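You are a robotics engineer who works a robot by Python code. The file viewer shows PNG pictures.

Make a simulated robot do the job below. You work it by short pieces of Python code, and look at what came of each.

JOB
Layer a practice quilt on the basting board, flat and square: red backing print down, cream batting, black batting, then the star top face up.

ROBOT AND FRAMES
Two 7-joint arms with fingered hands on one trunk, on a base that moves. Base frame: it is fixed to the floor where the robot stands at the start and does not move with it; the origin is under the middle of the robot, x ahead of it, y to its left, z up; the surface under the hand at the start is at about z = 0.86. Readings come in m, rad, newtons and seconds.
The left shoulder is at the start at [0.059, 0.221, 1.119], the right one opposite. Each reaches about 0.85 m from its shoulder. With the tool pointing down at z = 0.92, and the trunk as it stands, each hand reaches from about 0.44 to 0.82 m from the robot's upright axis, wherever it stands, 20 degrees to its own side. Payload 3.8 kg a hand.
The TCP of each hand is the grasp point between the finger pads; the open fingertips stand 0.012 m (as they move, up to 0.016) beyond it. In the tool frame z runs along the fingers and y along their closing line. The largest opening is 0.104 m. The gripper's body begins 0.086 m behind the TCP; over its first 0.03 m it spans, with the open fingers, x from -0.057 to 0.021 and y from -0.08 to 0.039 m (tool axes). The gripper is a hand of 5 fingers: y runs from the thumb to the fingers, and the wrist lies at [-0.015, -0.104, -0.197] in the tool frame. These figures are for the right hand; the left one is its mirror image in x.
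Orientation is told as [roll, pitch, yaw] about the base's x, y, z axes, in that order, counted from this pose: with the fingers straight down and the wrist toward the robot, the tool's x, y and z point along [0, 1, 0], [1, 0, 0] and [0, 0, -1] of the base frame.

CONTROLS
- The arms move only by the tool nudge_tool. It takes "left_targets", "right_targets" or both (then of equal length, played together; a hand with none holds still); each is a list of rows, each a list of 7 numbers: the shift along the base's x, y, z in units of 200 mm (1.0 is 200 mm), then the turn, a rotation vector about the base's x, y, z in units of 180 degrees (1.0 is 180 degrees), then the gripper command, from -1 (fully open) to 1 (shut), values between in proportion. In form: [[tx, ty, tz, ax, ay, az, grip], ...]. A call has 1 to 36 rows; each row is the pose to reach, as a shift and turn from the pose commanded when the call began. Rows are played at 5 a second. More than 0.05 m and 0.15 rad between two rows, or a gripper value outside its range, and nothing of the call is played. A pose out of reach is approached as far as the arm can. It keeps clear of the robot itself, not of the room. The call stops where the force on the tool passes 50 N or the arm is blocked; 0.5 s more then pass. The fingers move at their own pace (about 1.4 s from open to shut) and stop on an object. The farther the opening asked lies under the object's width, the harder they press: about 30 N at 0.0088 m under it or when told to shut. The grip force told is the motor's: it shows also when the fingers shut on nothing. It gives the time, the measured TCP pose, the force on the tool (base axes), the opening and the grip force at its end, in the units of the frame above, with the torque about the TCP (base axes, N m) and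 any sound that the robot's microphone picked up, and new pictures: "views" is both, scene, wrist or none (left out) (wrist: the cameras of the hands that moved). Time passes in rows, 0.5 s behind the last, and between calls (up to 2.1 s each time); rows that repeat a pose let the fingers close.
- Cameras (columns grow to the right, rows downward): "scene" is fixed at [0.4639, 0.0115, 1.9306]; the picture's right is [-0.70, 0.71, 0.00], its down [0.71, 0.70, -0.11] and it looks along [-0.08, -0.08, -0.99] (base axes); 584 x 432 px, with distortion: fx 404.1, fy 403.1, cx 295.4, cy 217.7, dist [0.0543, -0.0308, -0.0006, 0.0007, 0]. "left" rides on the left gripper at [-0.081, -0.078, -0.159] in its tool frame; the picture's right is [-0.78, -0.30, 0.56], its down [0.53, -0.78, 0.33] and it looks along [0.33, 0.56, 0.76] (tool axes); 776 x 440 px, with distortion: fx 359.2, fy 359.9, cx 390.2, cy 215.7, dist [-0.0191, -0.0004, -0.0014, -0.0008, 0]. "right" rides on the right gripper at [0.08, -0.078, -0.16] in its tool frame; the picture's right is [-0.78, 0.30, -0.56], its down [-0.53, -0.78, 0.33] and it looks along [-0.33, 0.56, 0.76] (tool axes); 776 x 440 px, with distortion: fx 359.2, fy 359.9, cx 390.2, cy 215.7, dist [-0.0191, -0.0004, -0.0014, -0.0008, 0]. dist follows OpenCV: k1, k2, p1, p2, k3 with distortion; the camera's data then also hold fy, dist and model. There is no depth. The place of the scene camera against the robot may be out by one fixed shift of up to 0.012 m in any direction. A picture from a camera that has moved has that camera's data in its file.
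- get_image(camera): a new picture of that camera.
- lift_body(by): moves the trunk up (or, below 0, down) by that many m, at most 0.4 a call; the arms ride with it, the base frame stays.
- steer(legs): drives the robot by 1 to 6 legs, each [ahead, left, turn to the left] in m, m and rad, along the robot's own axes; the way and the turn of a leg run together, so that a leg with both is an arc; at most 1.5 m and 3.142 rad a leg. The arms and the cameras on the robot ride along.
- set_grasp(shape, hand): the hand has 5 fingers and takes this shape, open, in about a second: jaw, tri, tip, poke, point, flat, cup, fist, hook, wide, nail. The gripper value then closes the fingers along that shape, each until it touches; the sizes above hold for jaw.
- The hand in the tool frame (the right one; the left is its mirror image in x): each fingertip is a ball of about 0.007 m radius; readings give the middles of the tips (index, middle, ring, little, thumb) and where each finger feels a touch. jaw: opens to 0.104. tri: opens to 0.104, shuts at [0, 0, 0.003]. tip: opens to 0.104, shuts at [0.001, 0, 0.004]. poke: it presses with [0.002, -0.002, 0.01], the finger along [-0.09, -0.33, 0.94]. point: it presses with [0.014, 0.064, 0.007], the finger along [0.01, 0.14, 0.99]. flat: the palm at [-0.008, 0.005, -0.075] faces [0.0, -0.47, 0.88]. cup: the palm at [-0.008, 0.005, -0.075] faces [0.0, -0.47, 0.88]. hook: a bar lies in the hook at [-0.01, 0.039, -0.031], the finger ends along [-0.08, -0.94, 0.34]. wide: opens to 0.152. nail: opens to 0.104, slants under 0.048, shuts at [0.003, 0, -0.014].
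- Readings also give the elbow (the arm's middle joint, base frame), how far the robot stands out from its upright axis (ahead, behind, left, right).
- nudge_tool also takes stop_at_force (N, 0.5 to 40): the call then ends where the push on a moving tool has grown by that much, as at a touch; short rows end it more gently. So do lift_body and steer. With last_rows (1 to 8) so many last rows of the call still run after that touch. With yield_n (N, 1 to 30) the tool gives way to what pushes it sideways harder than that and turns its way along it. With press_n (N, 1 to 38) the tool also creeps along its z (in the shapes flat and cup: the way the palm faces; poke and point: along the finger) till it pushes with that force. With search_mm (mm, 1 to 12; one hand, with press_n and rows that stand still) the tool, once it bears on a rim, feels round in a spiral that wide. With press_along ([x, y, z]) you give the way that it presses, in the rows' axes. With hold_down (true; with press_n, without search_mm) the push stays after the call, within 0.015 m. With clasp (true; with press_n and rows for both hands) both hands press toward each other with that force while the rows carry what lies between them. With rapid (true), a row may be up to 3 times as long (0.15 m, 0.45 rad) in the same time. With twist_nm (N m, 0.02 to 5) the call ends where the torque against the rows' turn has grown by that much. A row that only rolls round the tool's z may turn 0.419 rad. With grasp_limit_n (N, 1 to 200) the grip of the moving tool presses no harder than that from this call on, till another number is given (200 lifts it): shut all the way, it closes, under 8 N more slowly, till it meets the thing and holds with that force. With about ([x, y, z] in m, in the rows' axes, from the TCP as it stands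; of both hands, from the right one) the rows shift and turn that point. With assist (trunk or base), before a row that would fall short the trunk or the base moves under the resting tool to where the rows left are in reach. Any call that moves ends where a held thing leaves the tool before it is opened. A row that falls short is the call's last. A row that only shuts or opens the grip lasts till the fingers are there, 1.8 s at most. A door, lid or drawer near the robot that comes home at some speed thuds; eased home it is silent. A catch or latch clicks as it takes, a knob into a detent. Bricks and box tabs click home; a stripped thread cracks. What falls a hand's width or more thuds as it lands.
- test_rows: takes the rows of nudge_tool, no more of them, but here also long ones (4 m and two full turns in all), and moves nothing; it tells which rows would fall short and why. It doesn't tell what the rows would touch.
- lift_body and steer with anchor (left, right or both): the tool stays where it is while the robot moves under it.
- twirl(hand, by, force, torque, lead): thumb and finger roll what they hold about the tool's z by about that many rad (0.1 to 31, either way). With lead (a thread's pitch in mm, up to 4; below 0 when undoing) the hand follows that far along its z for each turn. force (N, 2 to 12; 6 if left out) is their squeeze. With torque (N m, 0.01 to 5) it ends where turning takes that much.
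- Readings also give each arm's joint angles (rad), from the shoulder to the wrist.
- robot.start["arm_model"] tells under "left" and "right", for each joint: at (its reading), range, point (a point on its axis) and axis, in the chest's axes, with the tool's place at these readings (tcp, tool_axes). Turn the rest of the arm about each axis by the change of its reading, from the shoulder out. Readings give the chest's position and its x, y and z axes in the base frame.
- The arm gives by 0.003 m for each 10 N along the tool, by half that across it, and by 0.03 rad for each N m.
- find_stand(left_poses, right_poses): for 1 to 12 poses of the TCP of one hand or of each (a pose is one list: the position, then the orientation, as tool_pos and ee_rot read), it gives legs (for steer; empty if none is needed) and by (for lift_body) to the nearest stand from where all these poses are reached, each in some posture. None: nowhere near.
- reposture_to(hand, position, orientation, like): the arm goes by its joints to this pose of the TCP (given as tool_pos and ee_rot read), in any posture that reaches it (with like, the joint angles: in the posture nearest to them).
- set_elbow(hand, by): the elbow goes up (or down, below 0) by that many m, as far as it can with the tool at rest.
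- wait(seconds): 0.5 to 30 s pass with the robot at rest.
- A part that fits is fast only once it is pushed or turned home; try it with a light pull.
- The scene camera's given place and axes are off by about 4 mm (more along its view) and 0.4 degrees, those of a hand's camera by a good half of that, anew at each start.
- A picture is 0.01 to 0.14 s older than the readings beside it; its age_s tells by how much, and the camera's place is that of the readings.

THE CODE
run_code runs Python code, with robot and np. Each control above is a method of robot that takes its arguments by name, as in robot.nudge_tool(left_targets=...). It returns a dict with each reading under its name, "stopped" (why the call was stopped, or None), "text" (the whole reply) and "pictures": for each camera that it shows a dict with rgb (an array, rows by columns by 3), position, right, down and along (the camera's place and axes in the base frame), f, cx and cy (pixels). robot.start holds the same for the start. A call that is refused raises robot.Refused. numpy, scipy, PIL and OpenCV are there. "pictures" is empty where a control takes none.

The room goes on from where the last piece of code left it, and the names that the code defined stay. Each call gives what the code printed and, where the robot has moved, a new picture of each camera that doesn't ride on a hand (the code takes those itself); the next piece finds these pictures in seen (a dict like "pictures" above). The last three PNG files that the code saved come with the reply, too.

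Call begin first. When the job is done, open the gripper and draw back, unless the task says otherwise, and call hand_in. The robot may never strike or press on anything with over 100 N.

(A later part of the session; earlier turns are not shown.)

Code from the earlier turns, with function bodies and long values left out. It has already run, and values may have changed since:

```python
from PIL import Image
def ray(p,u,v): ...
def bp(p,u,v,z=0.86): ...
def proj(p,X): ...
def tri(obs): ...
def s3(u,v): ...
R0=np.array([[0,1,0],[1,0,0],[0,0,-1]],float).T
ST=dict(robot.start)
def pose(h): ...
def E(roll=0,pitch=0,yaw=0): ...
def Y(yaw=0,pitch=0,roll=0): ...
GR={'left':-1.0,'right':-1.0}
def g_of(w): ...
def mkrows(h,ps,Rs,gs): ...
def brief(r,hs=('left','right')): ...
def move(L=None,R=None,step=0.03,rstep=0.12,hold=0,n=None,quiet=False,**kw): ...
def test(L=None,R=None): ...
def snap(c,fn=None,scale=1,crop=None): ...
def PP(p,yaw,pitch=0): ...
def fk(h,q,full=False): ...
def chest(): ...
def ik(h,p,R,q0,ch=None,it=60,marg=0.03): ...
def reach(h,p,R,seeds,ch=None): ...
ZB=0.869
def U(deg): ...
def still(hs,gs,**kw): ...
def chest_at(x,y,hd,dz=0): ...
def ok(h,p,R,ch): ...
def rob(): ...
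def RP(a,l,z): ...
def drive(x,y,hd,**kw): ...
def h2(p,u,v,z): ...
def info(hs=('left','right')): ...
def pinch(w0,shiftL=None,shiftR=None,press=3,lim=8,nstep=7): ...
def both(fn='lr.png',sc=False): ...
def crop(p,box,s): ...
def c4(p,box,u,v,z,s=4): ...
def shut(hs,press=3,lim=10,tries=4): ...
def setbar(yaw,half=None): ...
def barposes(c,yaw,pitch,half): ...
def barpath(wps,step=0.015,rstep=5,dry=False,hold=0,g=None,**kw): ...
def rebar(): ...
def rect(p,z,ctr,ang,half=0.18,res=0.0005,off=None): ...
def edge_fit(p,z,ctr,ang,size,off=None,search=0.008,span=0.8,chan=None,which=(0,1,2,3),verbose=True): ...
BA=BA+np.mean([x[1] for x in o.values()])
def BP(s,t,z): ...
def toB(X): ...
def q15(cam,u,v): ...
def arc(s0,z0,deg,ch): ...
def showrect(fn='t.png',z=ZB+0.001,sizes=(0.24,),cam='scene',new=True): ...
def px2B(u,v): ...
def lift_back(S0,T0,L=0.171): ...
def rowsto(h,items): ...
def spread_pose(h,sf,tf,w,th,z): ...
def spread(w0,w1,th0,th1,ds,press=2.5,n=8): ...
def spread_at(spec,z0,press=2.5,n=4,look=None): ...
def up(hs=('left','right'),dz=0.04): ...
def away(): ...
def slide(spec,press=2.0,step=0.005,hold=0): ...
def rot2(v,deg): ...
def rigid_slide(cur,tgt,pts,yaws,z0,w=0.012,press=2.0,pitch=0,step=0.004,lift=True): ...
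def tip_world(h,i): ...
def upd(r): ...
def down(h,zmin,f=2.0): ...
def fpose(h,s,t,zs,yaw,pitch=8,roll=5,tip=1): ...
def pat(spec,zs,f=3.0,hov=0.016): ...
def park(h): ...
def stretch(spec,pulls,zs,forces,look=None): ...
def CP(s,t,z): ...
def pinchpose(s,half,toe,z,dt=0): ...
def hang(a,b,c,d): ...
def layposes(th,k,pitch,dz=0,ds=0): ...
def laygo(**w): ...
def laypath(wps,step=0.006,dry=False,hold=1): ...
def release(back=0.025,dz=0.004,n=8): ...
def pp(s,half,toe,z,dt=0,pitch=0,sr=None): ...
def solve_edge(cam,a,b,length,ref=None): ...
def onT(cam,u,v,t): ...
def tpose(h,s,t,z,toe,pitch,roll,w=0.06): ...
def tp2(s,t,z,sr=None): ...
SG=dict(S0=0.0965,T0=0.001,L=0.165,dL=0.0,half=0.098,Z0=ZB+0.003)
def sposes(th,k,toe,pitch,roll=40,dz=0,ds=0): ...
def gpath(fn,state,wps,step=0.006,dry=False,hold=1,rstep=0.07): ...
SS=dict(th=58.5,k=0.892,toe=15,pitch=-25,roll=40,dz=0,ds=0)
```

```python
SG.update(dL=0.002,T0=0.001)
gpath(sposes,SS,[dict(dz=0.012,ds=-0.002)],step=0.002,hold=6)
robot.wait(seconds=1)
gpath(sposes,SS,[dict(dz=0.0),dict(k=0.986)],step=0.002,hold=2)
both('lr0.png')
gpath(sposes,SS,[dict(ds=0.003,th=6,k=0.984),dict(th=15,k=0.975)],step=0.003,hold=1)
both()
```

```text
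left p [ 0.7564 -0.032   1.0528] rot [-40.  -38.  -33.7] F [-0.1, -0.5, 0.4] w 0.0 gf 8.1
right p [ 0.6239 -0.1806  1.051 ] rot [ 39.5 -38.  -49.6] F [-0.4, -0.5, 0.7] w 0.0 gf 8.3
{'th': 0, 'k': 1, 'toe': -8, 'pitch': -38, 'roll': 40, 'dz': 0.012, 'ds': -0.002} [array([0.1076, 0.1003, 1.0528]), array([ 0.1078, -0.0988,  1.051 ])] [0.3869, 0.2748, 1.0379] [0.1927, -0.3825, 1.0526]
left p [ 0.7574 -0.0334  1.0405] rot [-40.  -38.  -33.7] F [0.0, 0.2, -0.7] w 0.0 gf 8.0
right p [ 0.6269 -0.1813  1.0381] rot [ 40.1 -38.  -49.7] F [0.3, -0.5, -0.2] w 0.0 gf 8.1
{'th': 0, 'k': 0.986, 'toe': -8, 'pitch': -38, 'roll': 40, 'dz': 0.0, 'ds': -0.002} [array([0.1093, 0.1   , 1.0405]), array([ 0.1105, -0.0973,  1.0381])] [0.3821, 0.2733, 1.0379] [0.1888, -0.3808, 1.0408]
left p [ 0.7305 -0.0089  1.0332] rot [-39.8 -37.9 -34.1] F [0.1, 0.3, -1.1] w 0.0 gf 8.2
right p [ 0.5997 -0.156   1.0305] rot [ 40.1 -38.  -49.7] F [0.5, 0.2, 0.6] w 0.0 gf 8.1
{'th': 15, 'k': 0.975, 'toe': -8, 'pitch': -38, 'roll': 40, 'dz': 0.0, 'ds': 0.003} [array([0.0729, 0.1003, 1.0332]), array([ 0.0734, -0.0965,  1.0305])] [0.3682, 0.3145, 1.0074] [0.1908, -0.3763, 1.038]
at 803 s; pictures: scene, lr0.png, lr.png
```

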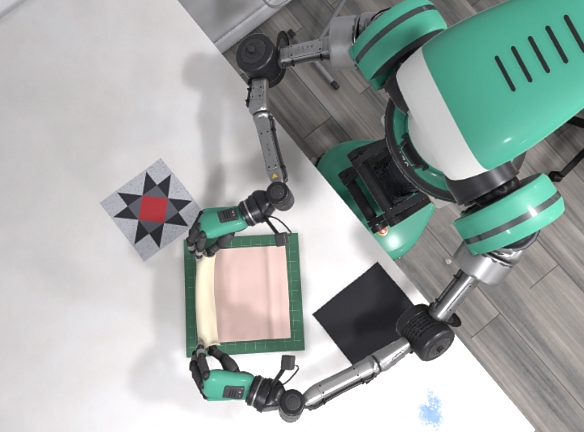

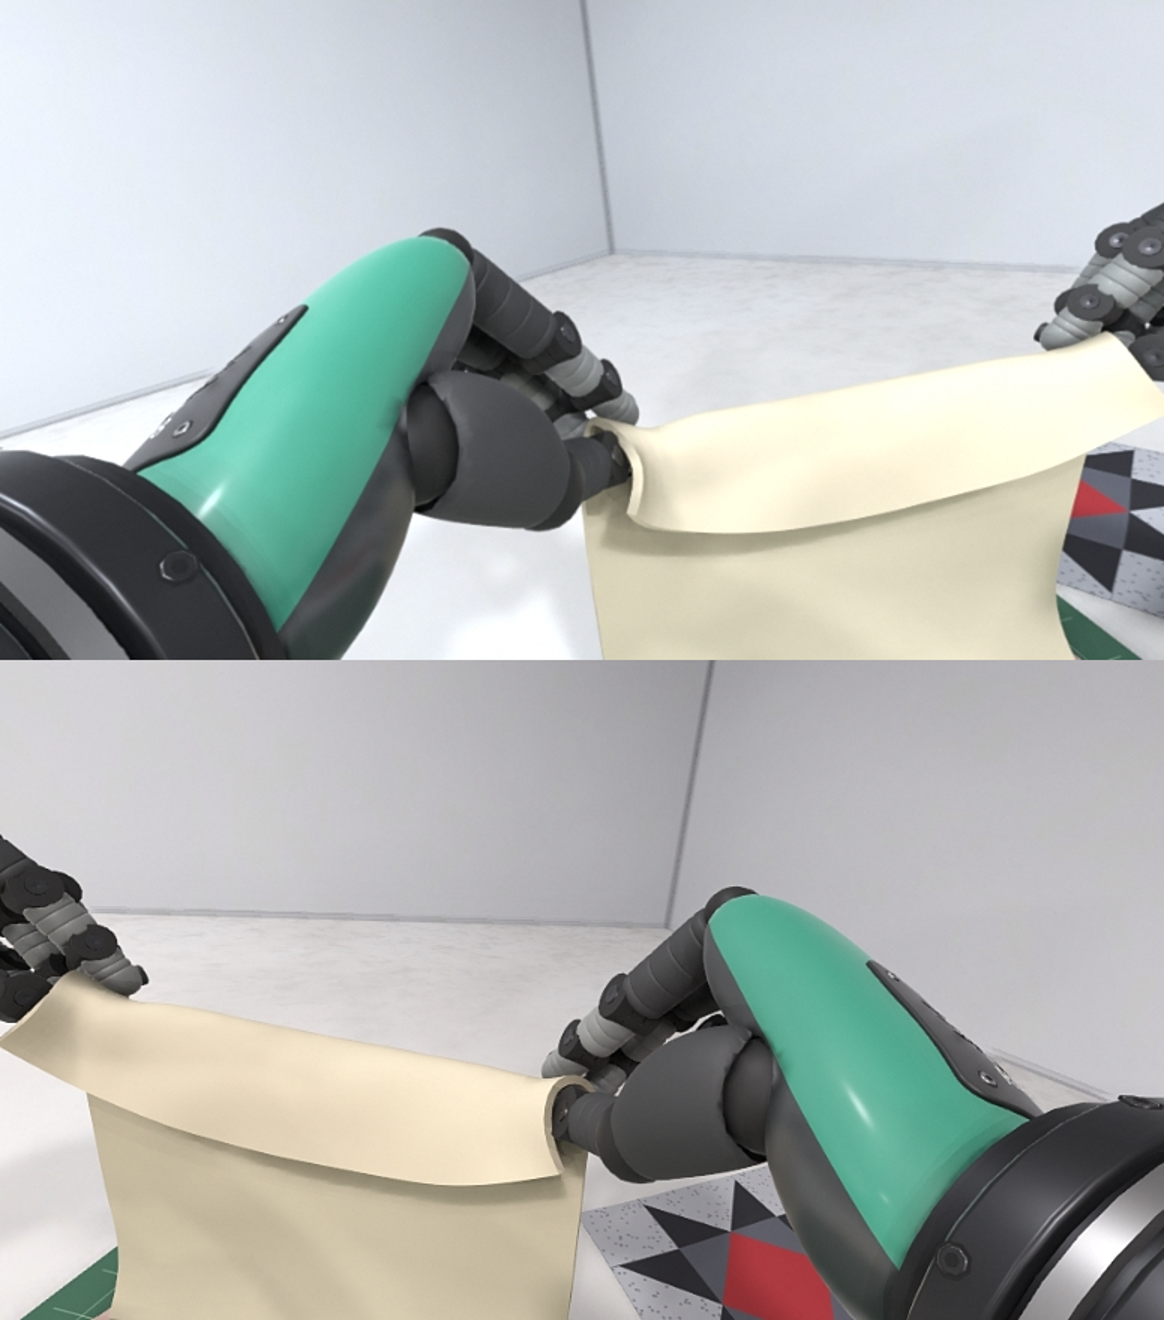

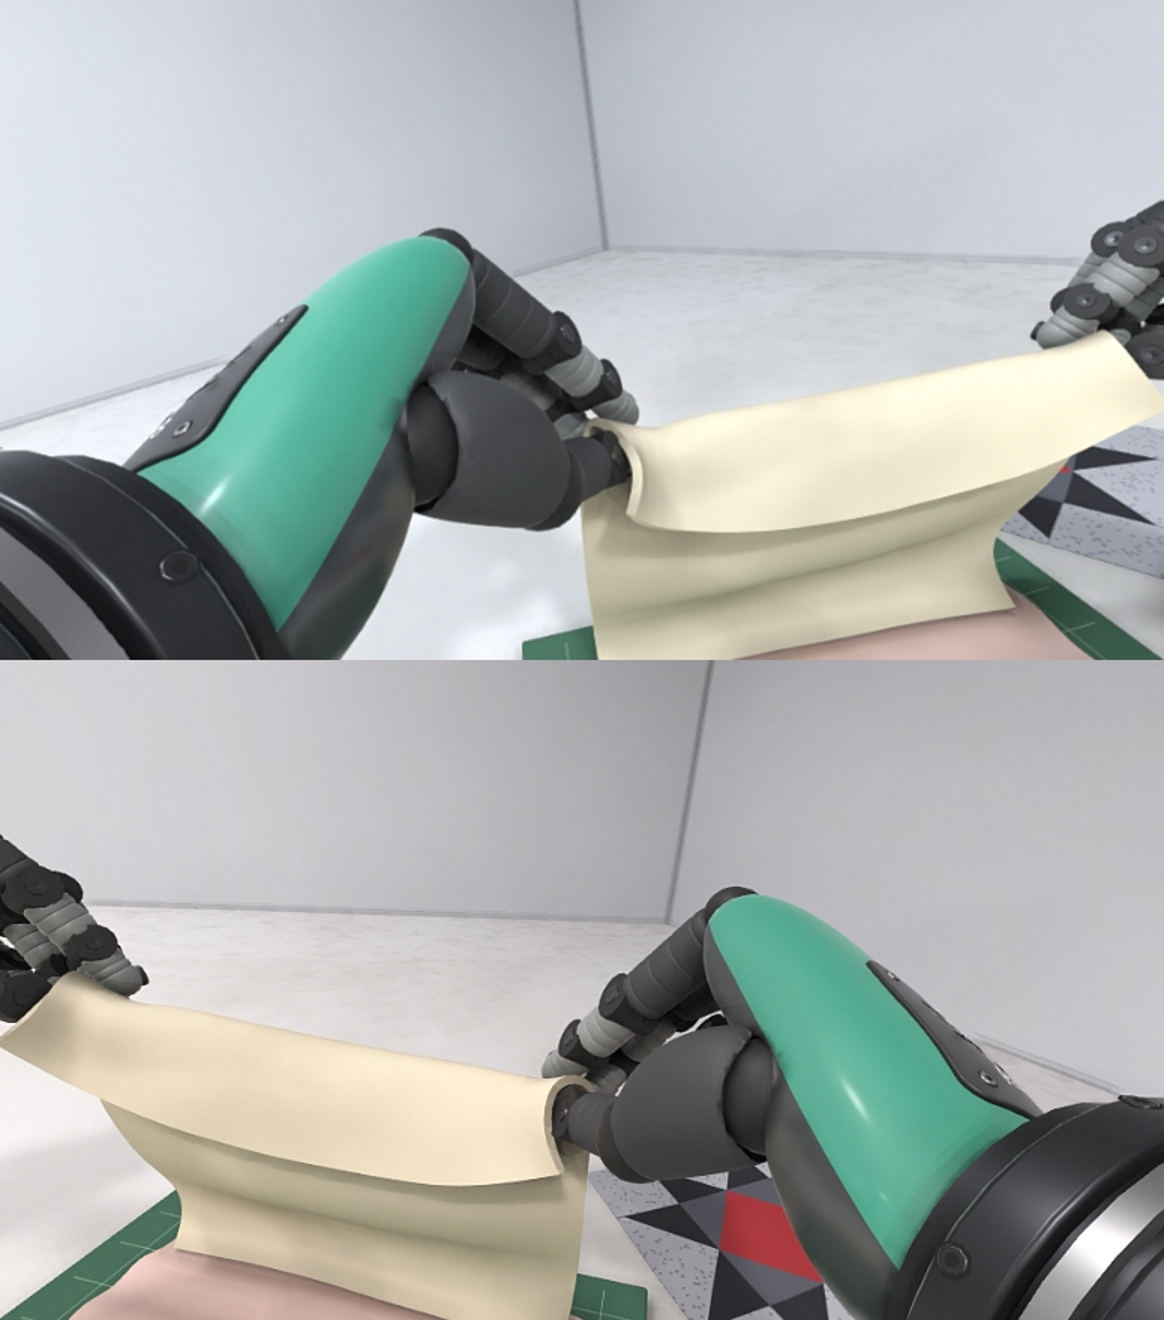

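```python
print(toB(bp(*q15('left',1015,608),ZB+0.003)),toB(bp(*q15('right',176,1249),ZB+0.003)))
gpath(sposes,SS,[dict(th=13,k=1.01)],step=0.0015,hold=2)
both()
```

```text
[ 0.0913 -0.109   0.872 ] [0.106 0.11  0.872]
left p [ 0.7327 -0.0121  1.0399] rot [-39.8 -37.9 -33.7] F [-0.4, 0.1, -0.3] w 0.0 gf 8.0
right p [ 0.6006 -0.1598  1.0381] rot [ 40.1 -38.  -49.9] F [-0.1, -0.2, -0.3] w 0.0 gf 8.2
{'th': 13, 'k': 1.01, 'toe': -8, 'pitch': -38, 'roll': 40, 'dz': 0.0, 'ds': 0.003} [array([0.0767, 0.0994, 1.0399]), array([ 0.0766, -0.0988,  1.0381])] [0.3689, 0.3151, 1.0143] [0.189, -0.3809, 1.0358]
at 808 s; pictures: scene, lr.png
```

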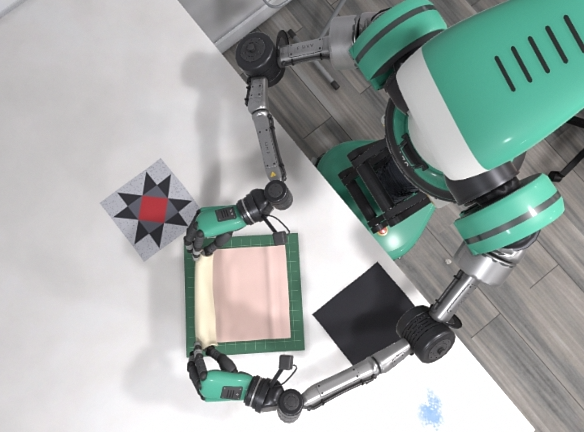

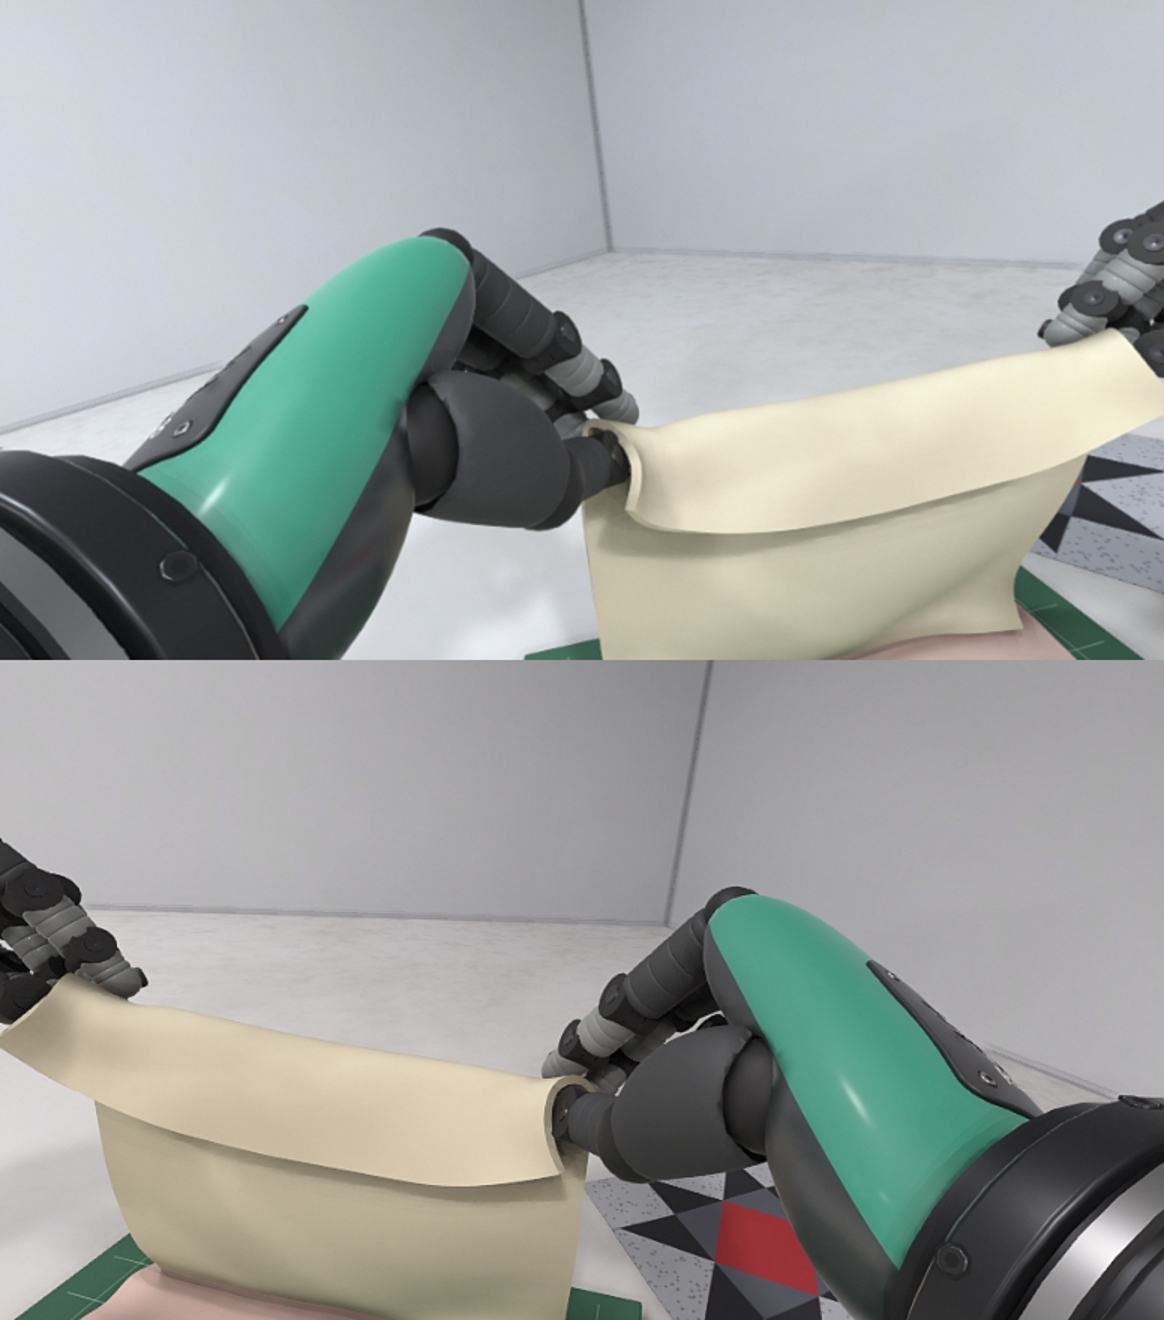

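```python
def sh(s,h):
    """pinch at board s, height h over Z0 -> th,k about S0 (ds=0)"""
    return dict(th=np.degrees(np.arctan2(SG['S0']-s,h)),k=np.hypot(SG['S0']-s,h)/SG['L'],dz=0,ds=0)
gpath(sposes,SS,[dict(th=8,k=1.03,dz=0.012)],step=0.003,hold=0)
SS.update(sh(0.114-0.165*1.03*np.sin(np.radians(8)),0.012+0.165*1.03*np.cos(np.radians(8))))
SG.update(dL=-0.002)
gpath(sposes,SS,[sh(0.123,0.182)],step=0.002,hold=6)
robot.wait(seconds=2)
gpath(sposes,SS,[sh(0.123,0.1725)],step=0.002,hold=2)
both('lr0.png')
gpath(sposes,SS,[sh(0.093,0.1665),sh(0.072,0.160)],step=0.003,hold=1)
both()
```

```text
left p [ 0.7429 -0.0217  1.0571] rot [-40.  -38.4 -33.7] F [0.7, -0.1, -0.4] w 0.0 gf 7.9
right p [ 0.6108 -0.1669  1.0561] rot [ 40.1 -38.  -49.7] F [-0.1, 0.0, 0.9] w 0.0 gf 7.8
{'th': 8, 'k': 1.03, 'toe': -8, 'pitch': -38, 'roll': 40, 'dz': 0.012, 'ds': 0.003} [array([0.0907, 0.099 , 1.0571]), array([ 0.0889, -0.0973,  1.0561])] [0.3775, 0.3019, 1.027] [0.1923, -0.3806, 1.0441]
left p [ 0.7671 -0.0422  1.0574] rot [-39.8 -38.  -34.1] F [-0.3, -0.9, 0.2] w 0.0 gf 8.0
right p [ 0.6362 -0.1918  1.0594] rot [ 39.7 -37.9 -49.8] F [-0.7, 0.4, 0.8] w 0.0 gf 7.9
{'th': np.float64(-3.772283609379836), 'k': np.float64(1.1054253053017509), 'toe': -8, 'pitch': -38, 'roll': 40, 'dz': 0, 'ds': 0} [array([0.1224, 0.0999, 1.0574]), array([ 0.1245, -0.0989,  1.0594])] [0.3908, 0.2582, 1.0573] [0.1942, -0.3792, 1.055]
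left p [ 0.7675 -0.0418  1.0488] rot [-40.3 -37.8 -33.7] F [0.0, 0.5, 0.1] w 0.0 gf 7.6
right p [ 0.6374 -0.1907  1.0494] rot [ 39.7 -37.9 -49.8] F [0.0, 0.7, -0.8] w 0.0 gf 7.9
{'th': np.float64(-3.9793824526782045), 'k': np.float64(1.0479811366670284), 'toe': -8, 'pitch': -38, 'roll': 40, 'dz': 0, 'ds': 0} [array([0.1224, 0.1004, 1.0488]), array([ 0.1246, -0.0973,  1.0494])] [0.3901, 0.2563, 1.0519] [0.1916, -0.3791, 1.0499]
left p [ 0.7301 -0.0094  1.0343] rot [-40.2 -37.8 -33.7] F [0.6, 0.9, 0.3] w 0.0 gf 8.2
right p [ 0.5952 -0.1546  1.0366] rot [ 40.4 -38.  -49.8] F [0.4, -0.1, 0.1] w 0.0 gf 7.7
{'th': np.float64(13.69871700708446), 'k': np.float64(0.9980881632573984), 'toe': -8, 'pitch': -38, 'roll': 40, 'dz': 0, 'ds': 0} [array([0.073 , 0.0997, 1.0343]), array([ 0.0691, -0.0985,  1.0366])] [0.3675, 0.3157, 1.0135] [0.1902, -0.3792, 1.0355]
at 825 s; pictures: scene, lr0.png, lr.png
```

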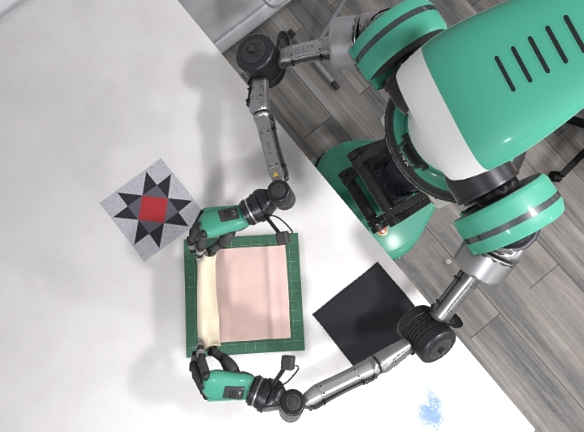

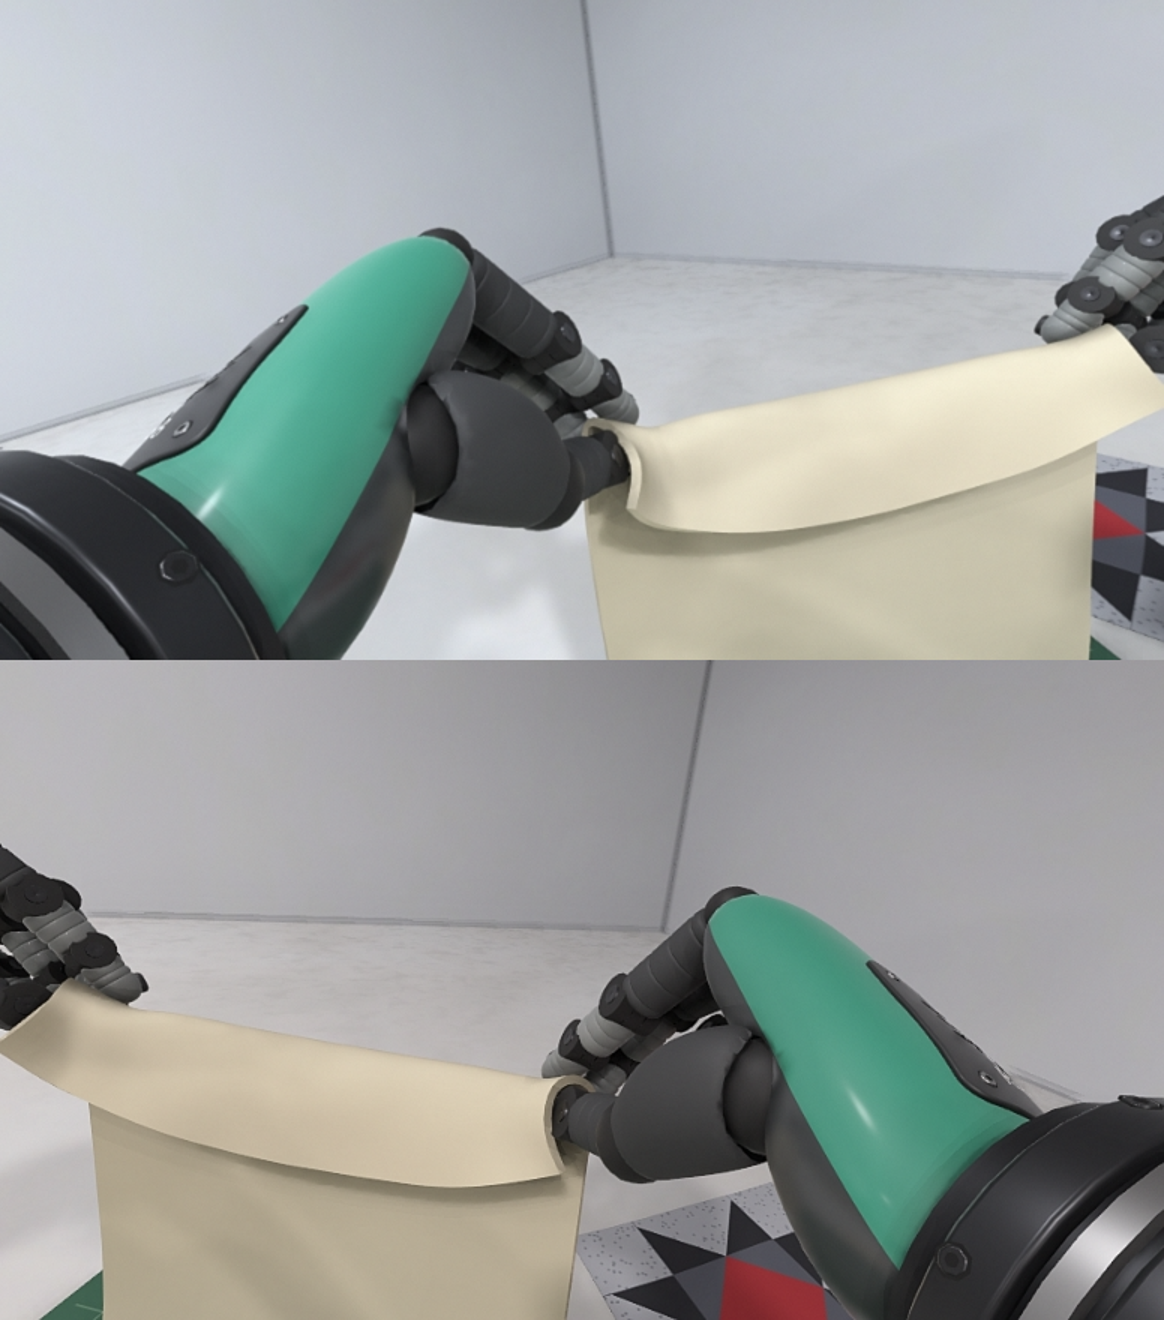

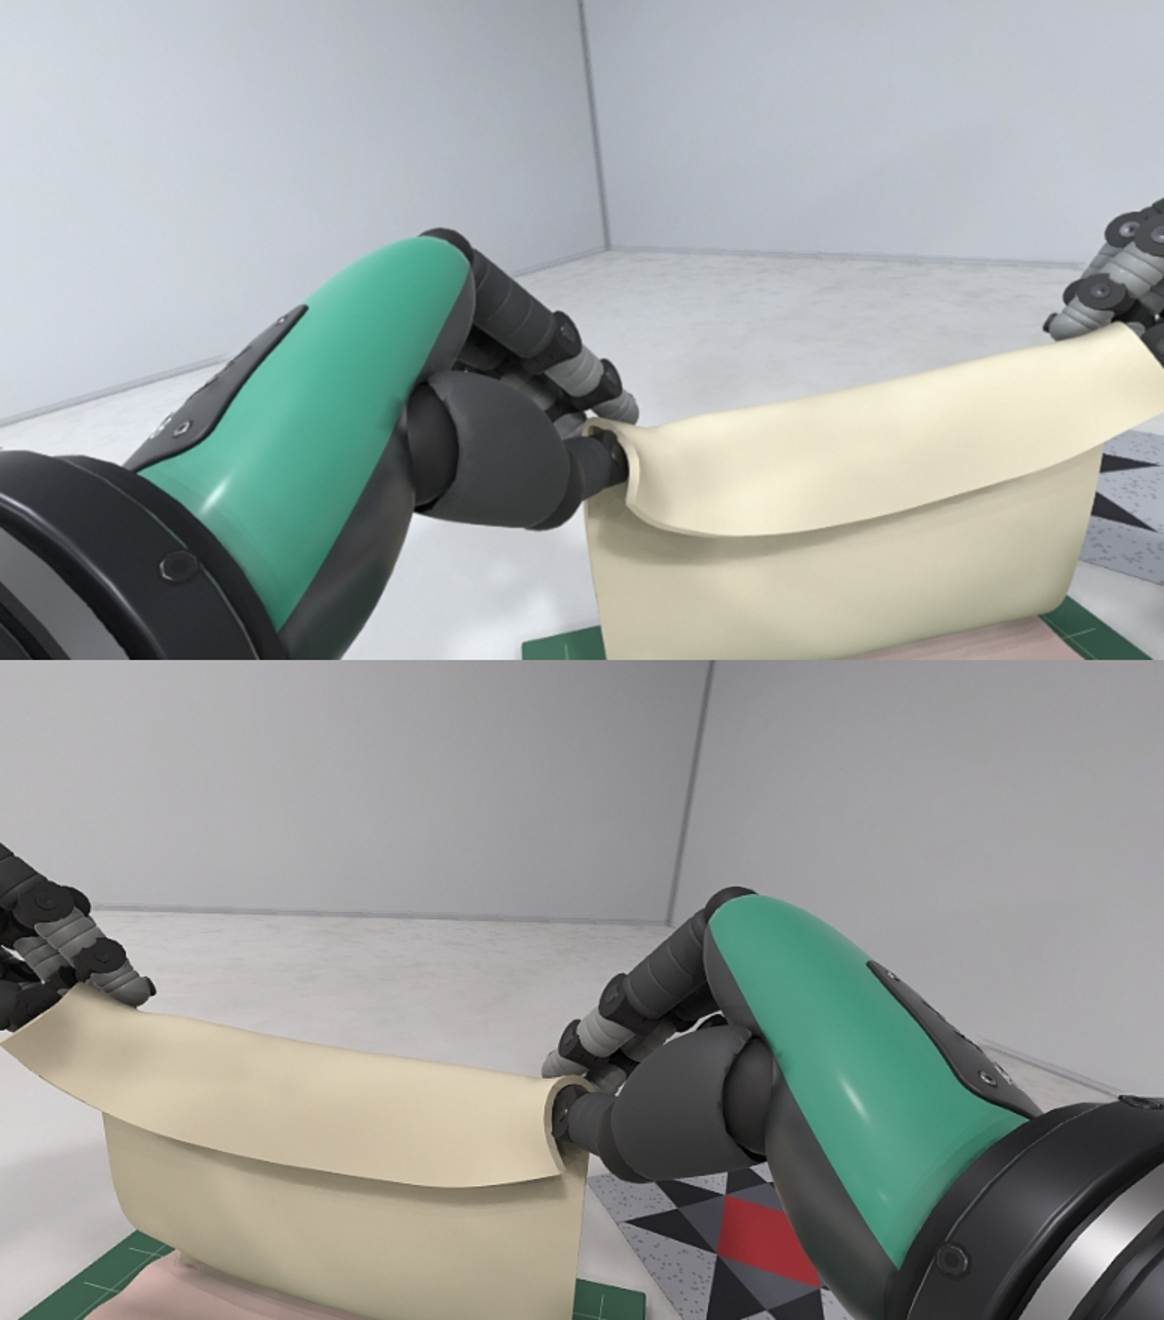

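```python
SG['L']=0.170; SS['k']*=0.165/0.170
gpath(sposes,SS,[dict(th=30,k=0.935,ds=0.003,toe=-2,pitch=-34),dict(th=48,k=0.895,toe=5,pitch=-30)],step=0.005,hold=1)
showrect('t.png',z=ZB+0.004,sizes=(0.22,0.24))
both()
```

```text
left p [0.6785 0.0378 0.9786] rot [-39.7 -30.5 -46.9] F [-0.9, 0.3, -0.9] w 0.0 gf 7.7
right p [ 0.5458 -0.1076  0.9791] rot [ 40.  -29.9 -37.2] F [0.2, 0.0, 0.2] w 0.0 gf 7.7
{'th': 48, 'k': 0.895, 'toe': 5, 'pitch': -30, 'roll': 40, 'dz': 0, 'ds': 0.003} [array([0.003 , 0.1005, 0.9786]), array([ 0.001 , -0.0964,  0.9791])] [0.3533, 0.3408, 1.0023] [0.1564, -0.3957, 1.0213]
at 832 s; pictures: scene, t.png, lr.png
```

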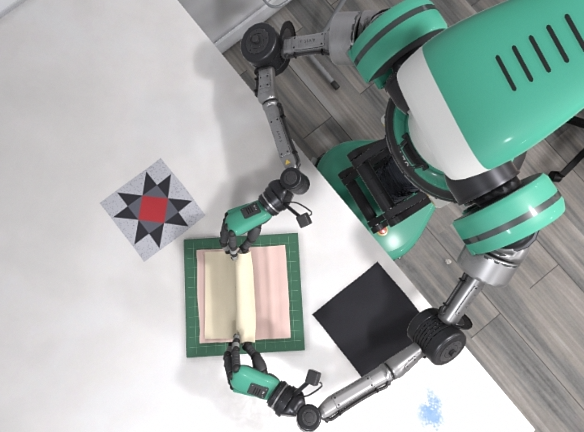

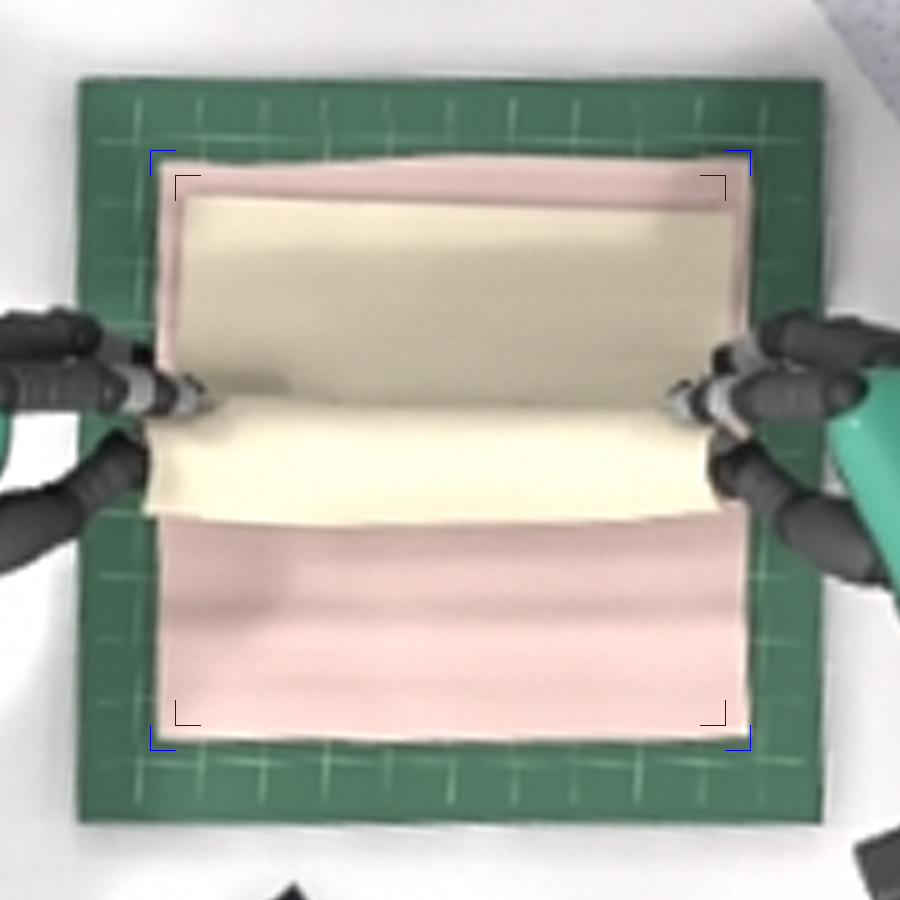

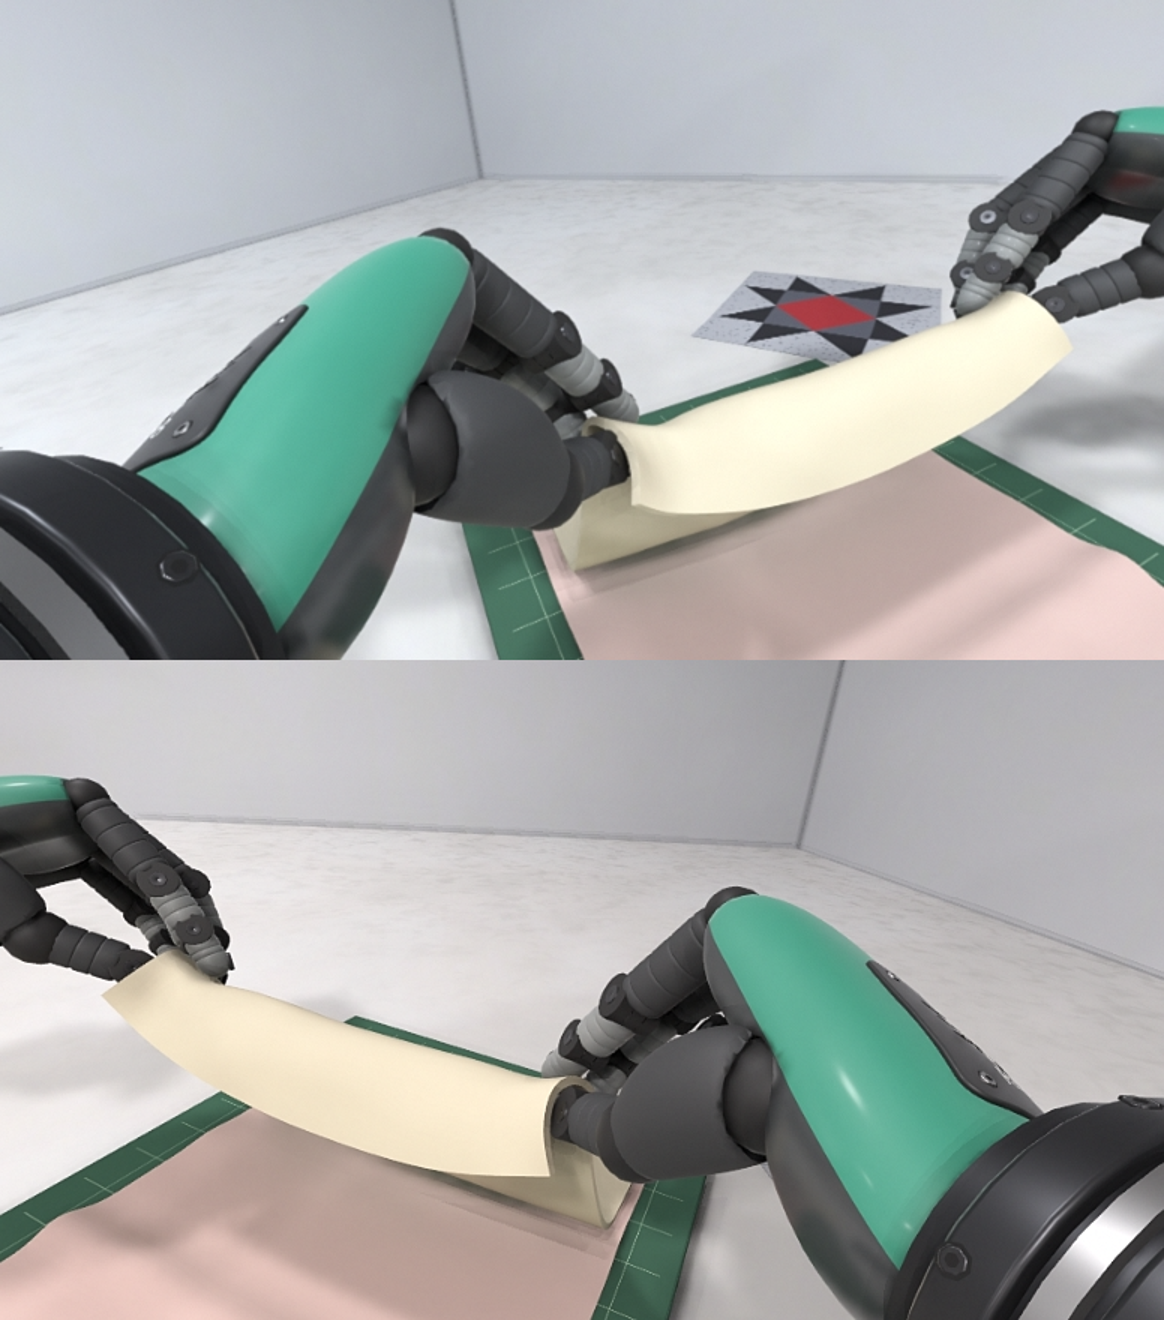

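```python
gpath(sposes,SS,[dict(th=30,k=0.92,toe=-2,pitch=-34,ds=0),dict(th=15,k=0.965,toe=-10,pitch=-38),dict(th=6,k=1.0,dz=0.012,toe=-13,pitch=-40)],step=0.006,hold=0)
SS.update(sh(0.111-0.170*np.sin(np.radians(6)),0.012+0.170*np.cos(np.radians(6))))
SG.update(dL=0.0,T0=0.002)
gpath(sposes,SS,[sh(0.136,0.182),sh(0.136,0.173)],step=0.002,hold=2,dry=True)
gpath(sposes,SS,[sh(0.134,0.182)],step=0.002,hold=6)
robot.wait(seconds=3)
ims=[]
for i in range(3):
    ims.append(np.concatenate([snap('left')['rgb'][280:440,560:776],snap('right')['rgb'][280:440,0:216]],1)); robot.wait(seconds=0.7)
Image.fromarray(np.concatenate(ims,0)).resize((864,960),Image.BICUBIC).save('t.png')
both()
```

```text
left p [ 0.7457 -0.024   1.0556] rot [-40.5 -39.8 -28.5] F [0.5, 0.4, 0.9] w 0.0 gf 7.9
right p [ 0.614  -0.1718  1.0588] rot [ 40.2 -40.  -54.6] F [0.5, 0.3, 1.2] w 0.0 gf 7.8
{'th': 6, 'k': 1.0, 'toe': -13, 'pitch': -40, 'roll': 40, 'dz': 0.012, 'ds': 0} [array([0.0943, 0.0992, 1.0556]), array([ 0.0946, -0.0988,  1.0588])] [0.3699, 0.3105, 1.0183] [0.2015, -0.3695, 1.0451]
every row is in reach
left p [ 0.7749 -0.0499  1.0584] rot [-39.9 -40.  -28.9] F [-1.2, 0.2, -0.3] w 0.0 gf 8.0
right p [ 0.6457 -0.1963  1.0575] rot [ 39.5 -40.3 -54.5] F [1.0, 0.4, 0.5] w 0.0 gf 7.8
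{'th': np.float64(-7.202495381476563), 'k': np.float64(1.0791031775599906), 'toe': -13, 'pitch': -40, 'roll': 40, 'dz': 0, 'ds': 0} [array([0.1333, 0.0993, 1.0584]), array([ 0.1346, -0.0959,  1.0575])] [0.3854, 0.2602, 1.0426] [0.2051, -0.3652, 1.0504]
at 850 s; pictures: scene, t.png, lr.png
```

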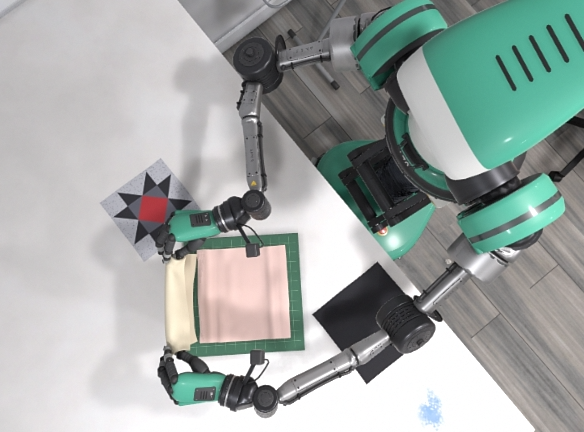

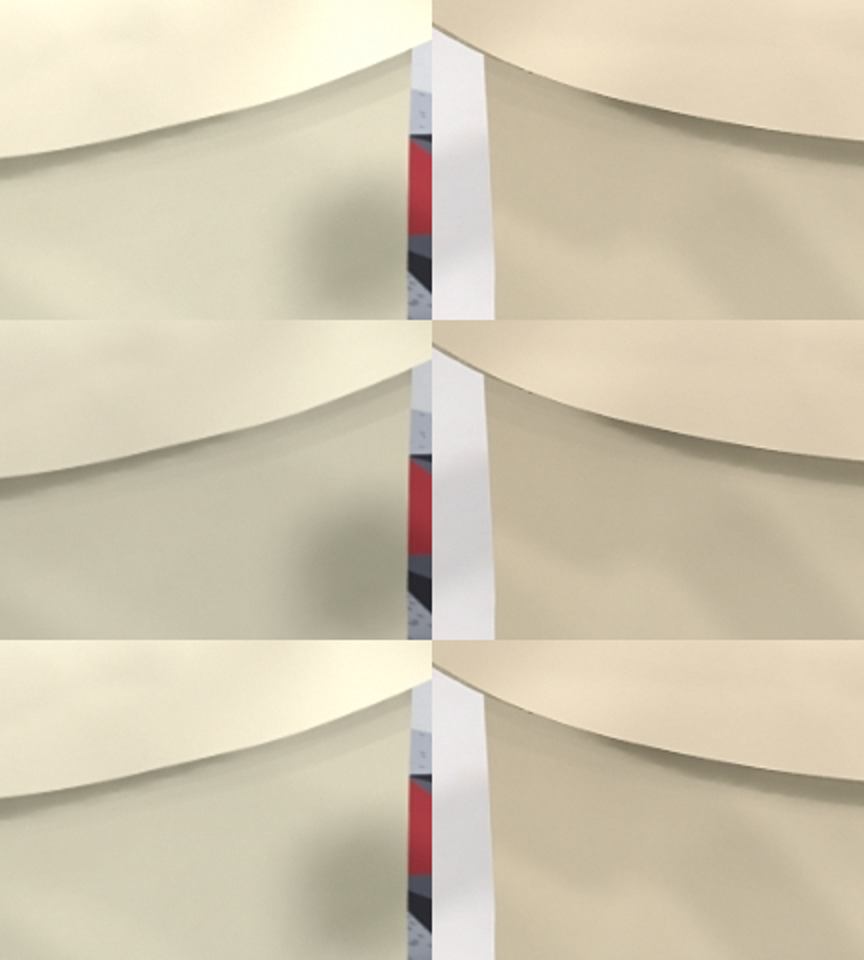

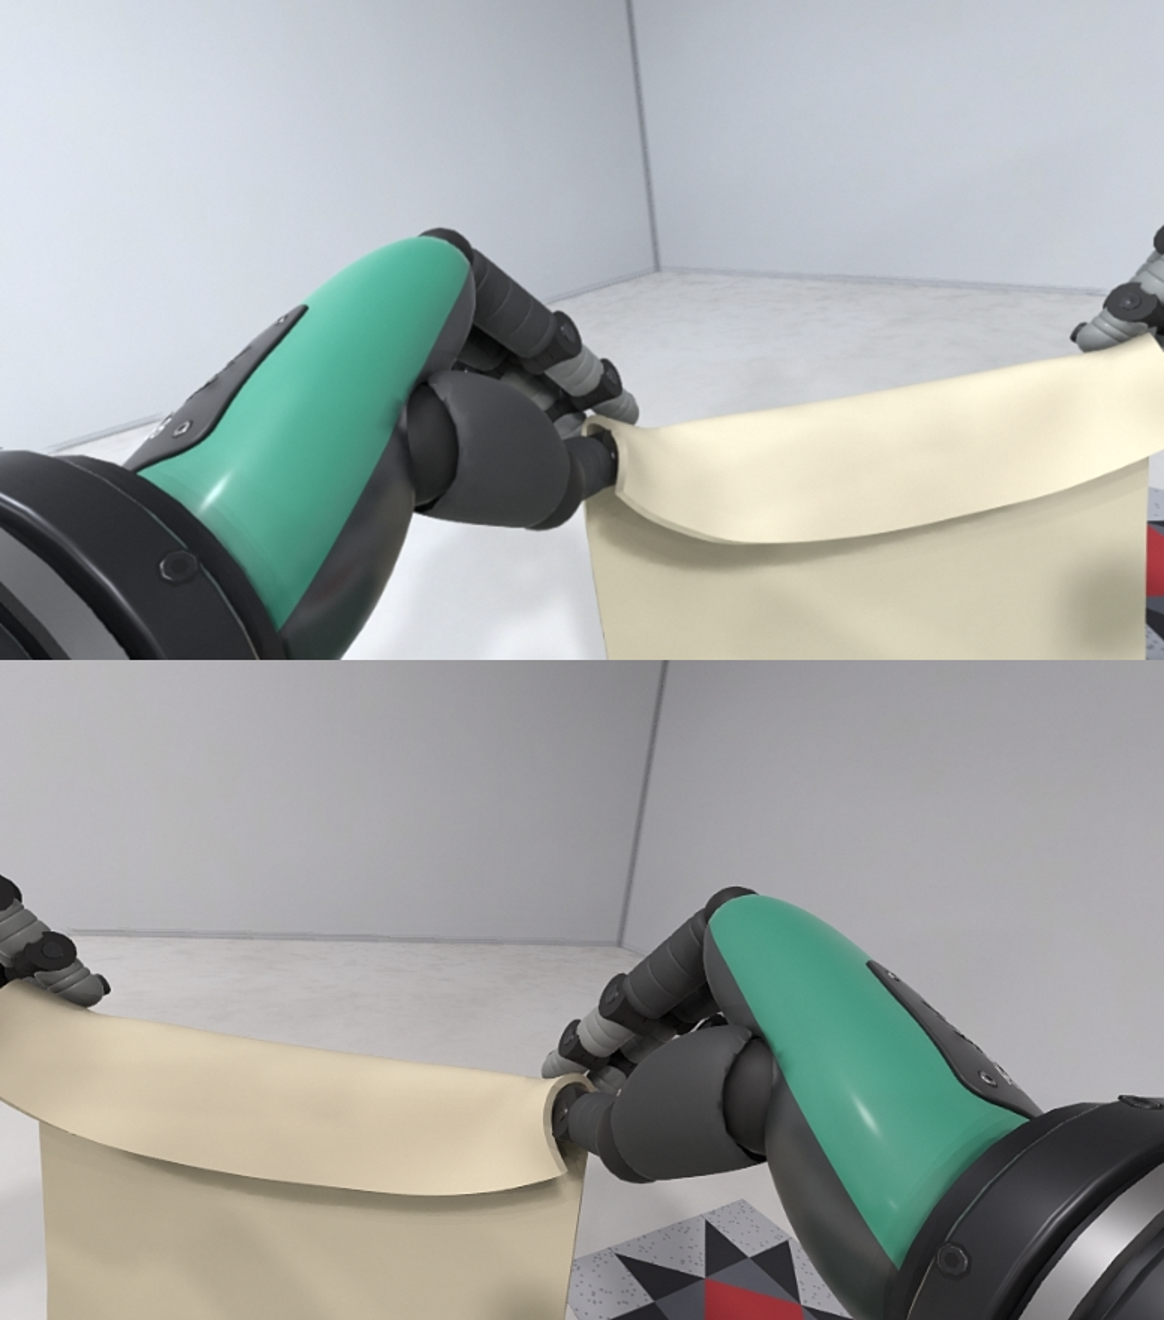

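```python
showrect('t.png',z=0.884,sizes=(0.22,0.24))
```

```text
at 850 s; pictures: t.png
```

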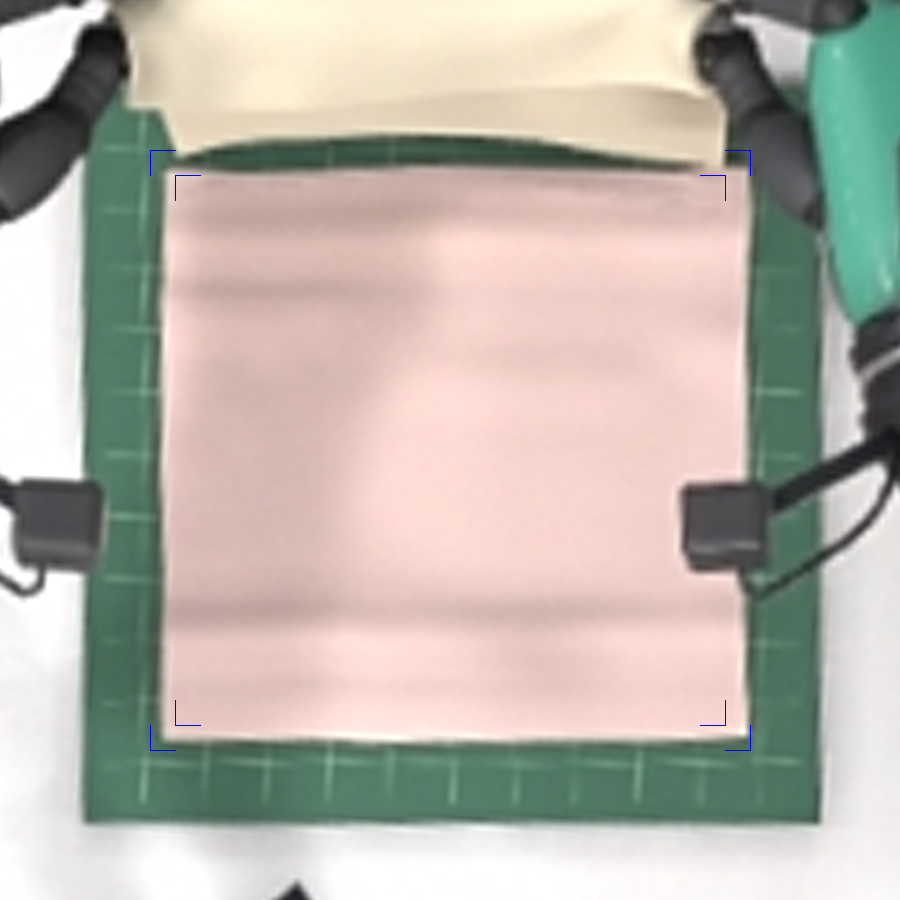

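```python
SG.update(yaw=0)
gpath(sposes,SS,[sh(0.137,0.176),sh(0.137,0.1685)],step=0.0015,hold=2)
showrect('t0.png',z=ZB+0.003,sizes=(0.22,0.24))
gpath(sposes,SS,[sh(0.117,0.168),sh(0.10,0.1665),sh(0.074,0.161)],step=0.003,hold=1)
both()
```

```text
left p [ 0.7801 -0.0502  1.044 ] rot [-39.9 -40.  -28.9] F [-1.1, -0.5, -0.8] w 0.0 gf 7.8
right p [ 0.6456 -0.1986  1.044 ] rot [ 40.  -39.6 -55. ] F [0.5, 0.1, -0.5] w 0.0 gf 8.3
{'th': np.float64(-8.771712218281072), 'k': np.float64(1.0029066752734066), 'toe': -13, 'pitch': -40, 'roll': 40, 'dz': 0, 'ds': 0} [array([0.1374, 0.1026, 1.044 ]), array([ 0.136 , -0.0977,  1.044 ])] [0.3862, 0.2558, 1.0403] [0.2008, -0.3656, 1.042]
left p [ 0.7307 -0.0077  1.0367] rot [-39.8 -39.9 -28.8] F [-0.1, 0.2, -0.1] w 0.0 gf 7.4
right p [ 0.6    -0.1553  1.0382] rot [ 40.1 -40.1 -54.4] F [-0.2, -0.8, -0.5] w 0.0 gf 8.3
{'th': np.float64(12.942624265794574), 'k': np.float64(0.9717461898250213), 'toe': -13, 'pitch': -40, 'roll': 40, 'dz': 0, 'ds': 0} [array([0.0723, 0.1013, 1.0367]), array([ 0.0732, -0.0958,  1.0382])] [0.36, 0.3331, 1.0029] [0.2026, -0.3631, 1.0318]
at 858 s; pictures: scene, t0.png, lr.png
```

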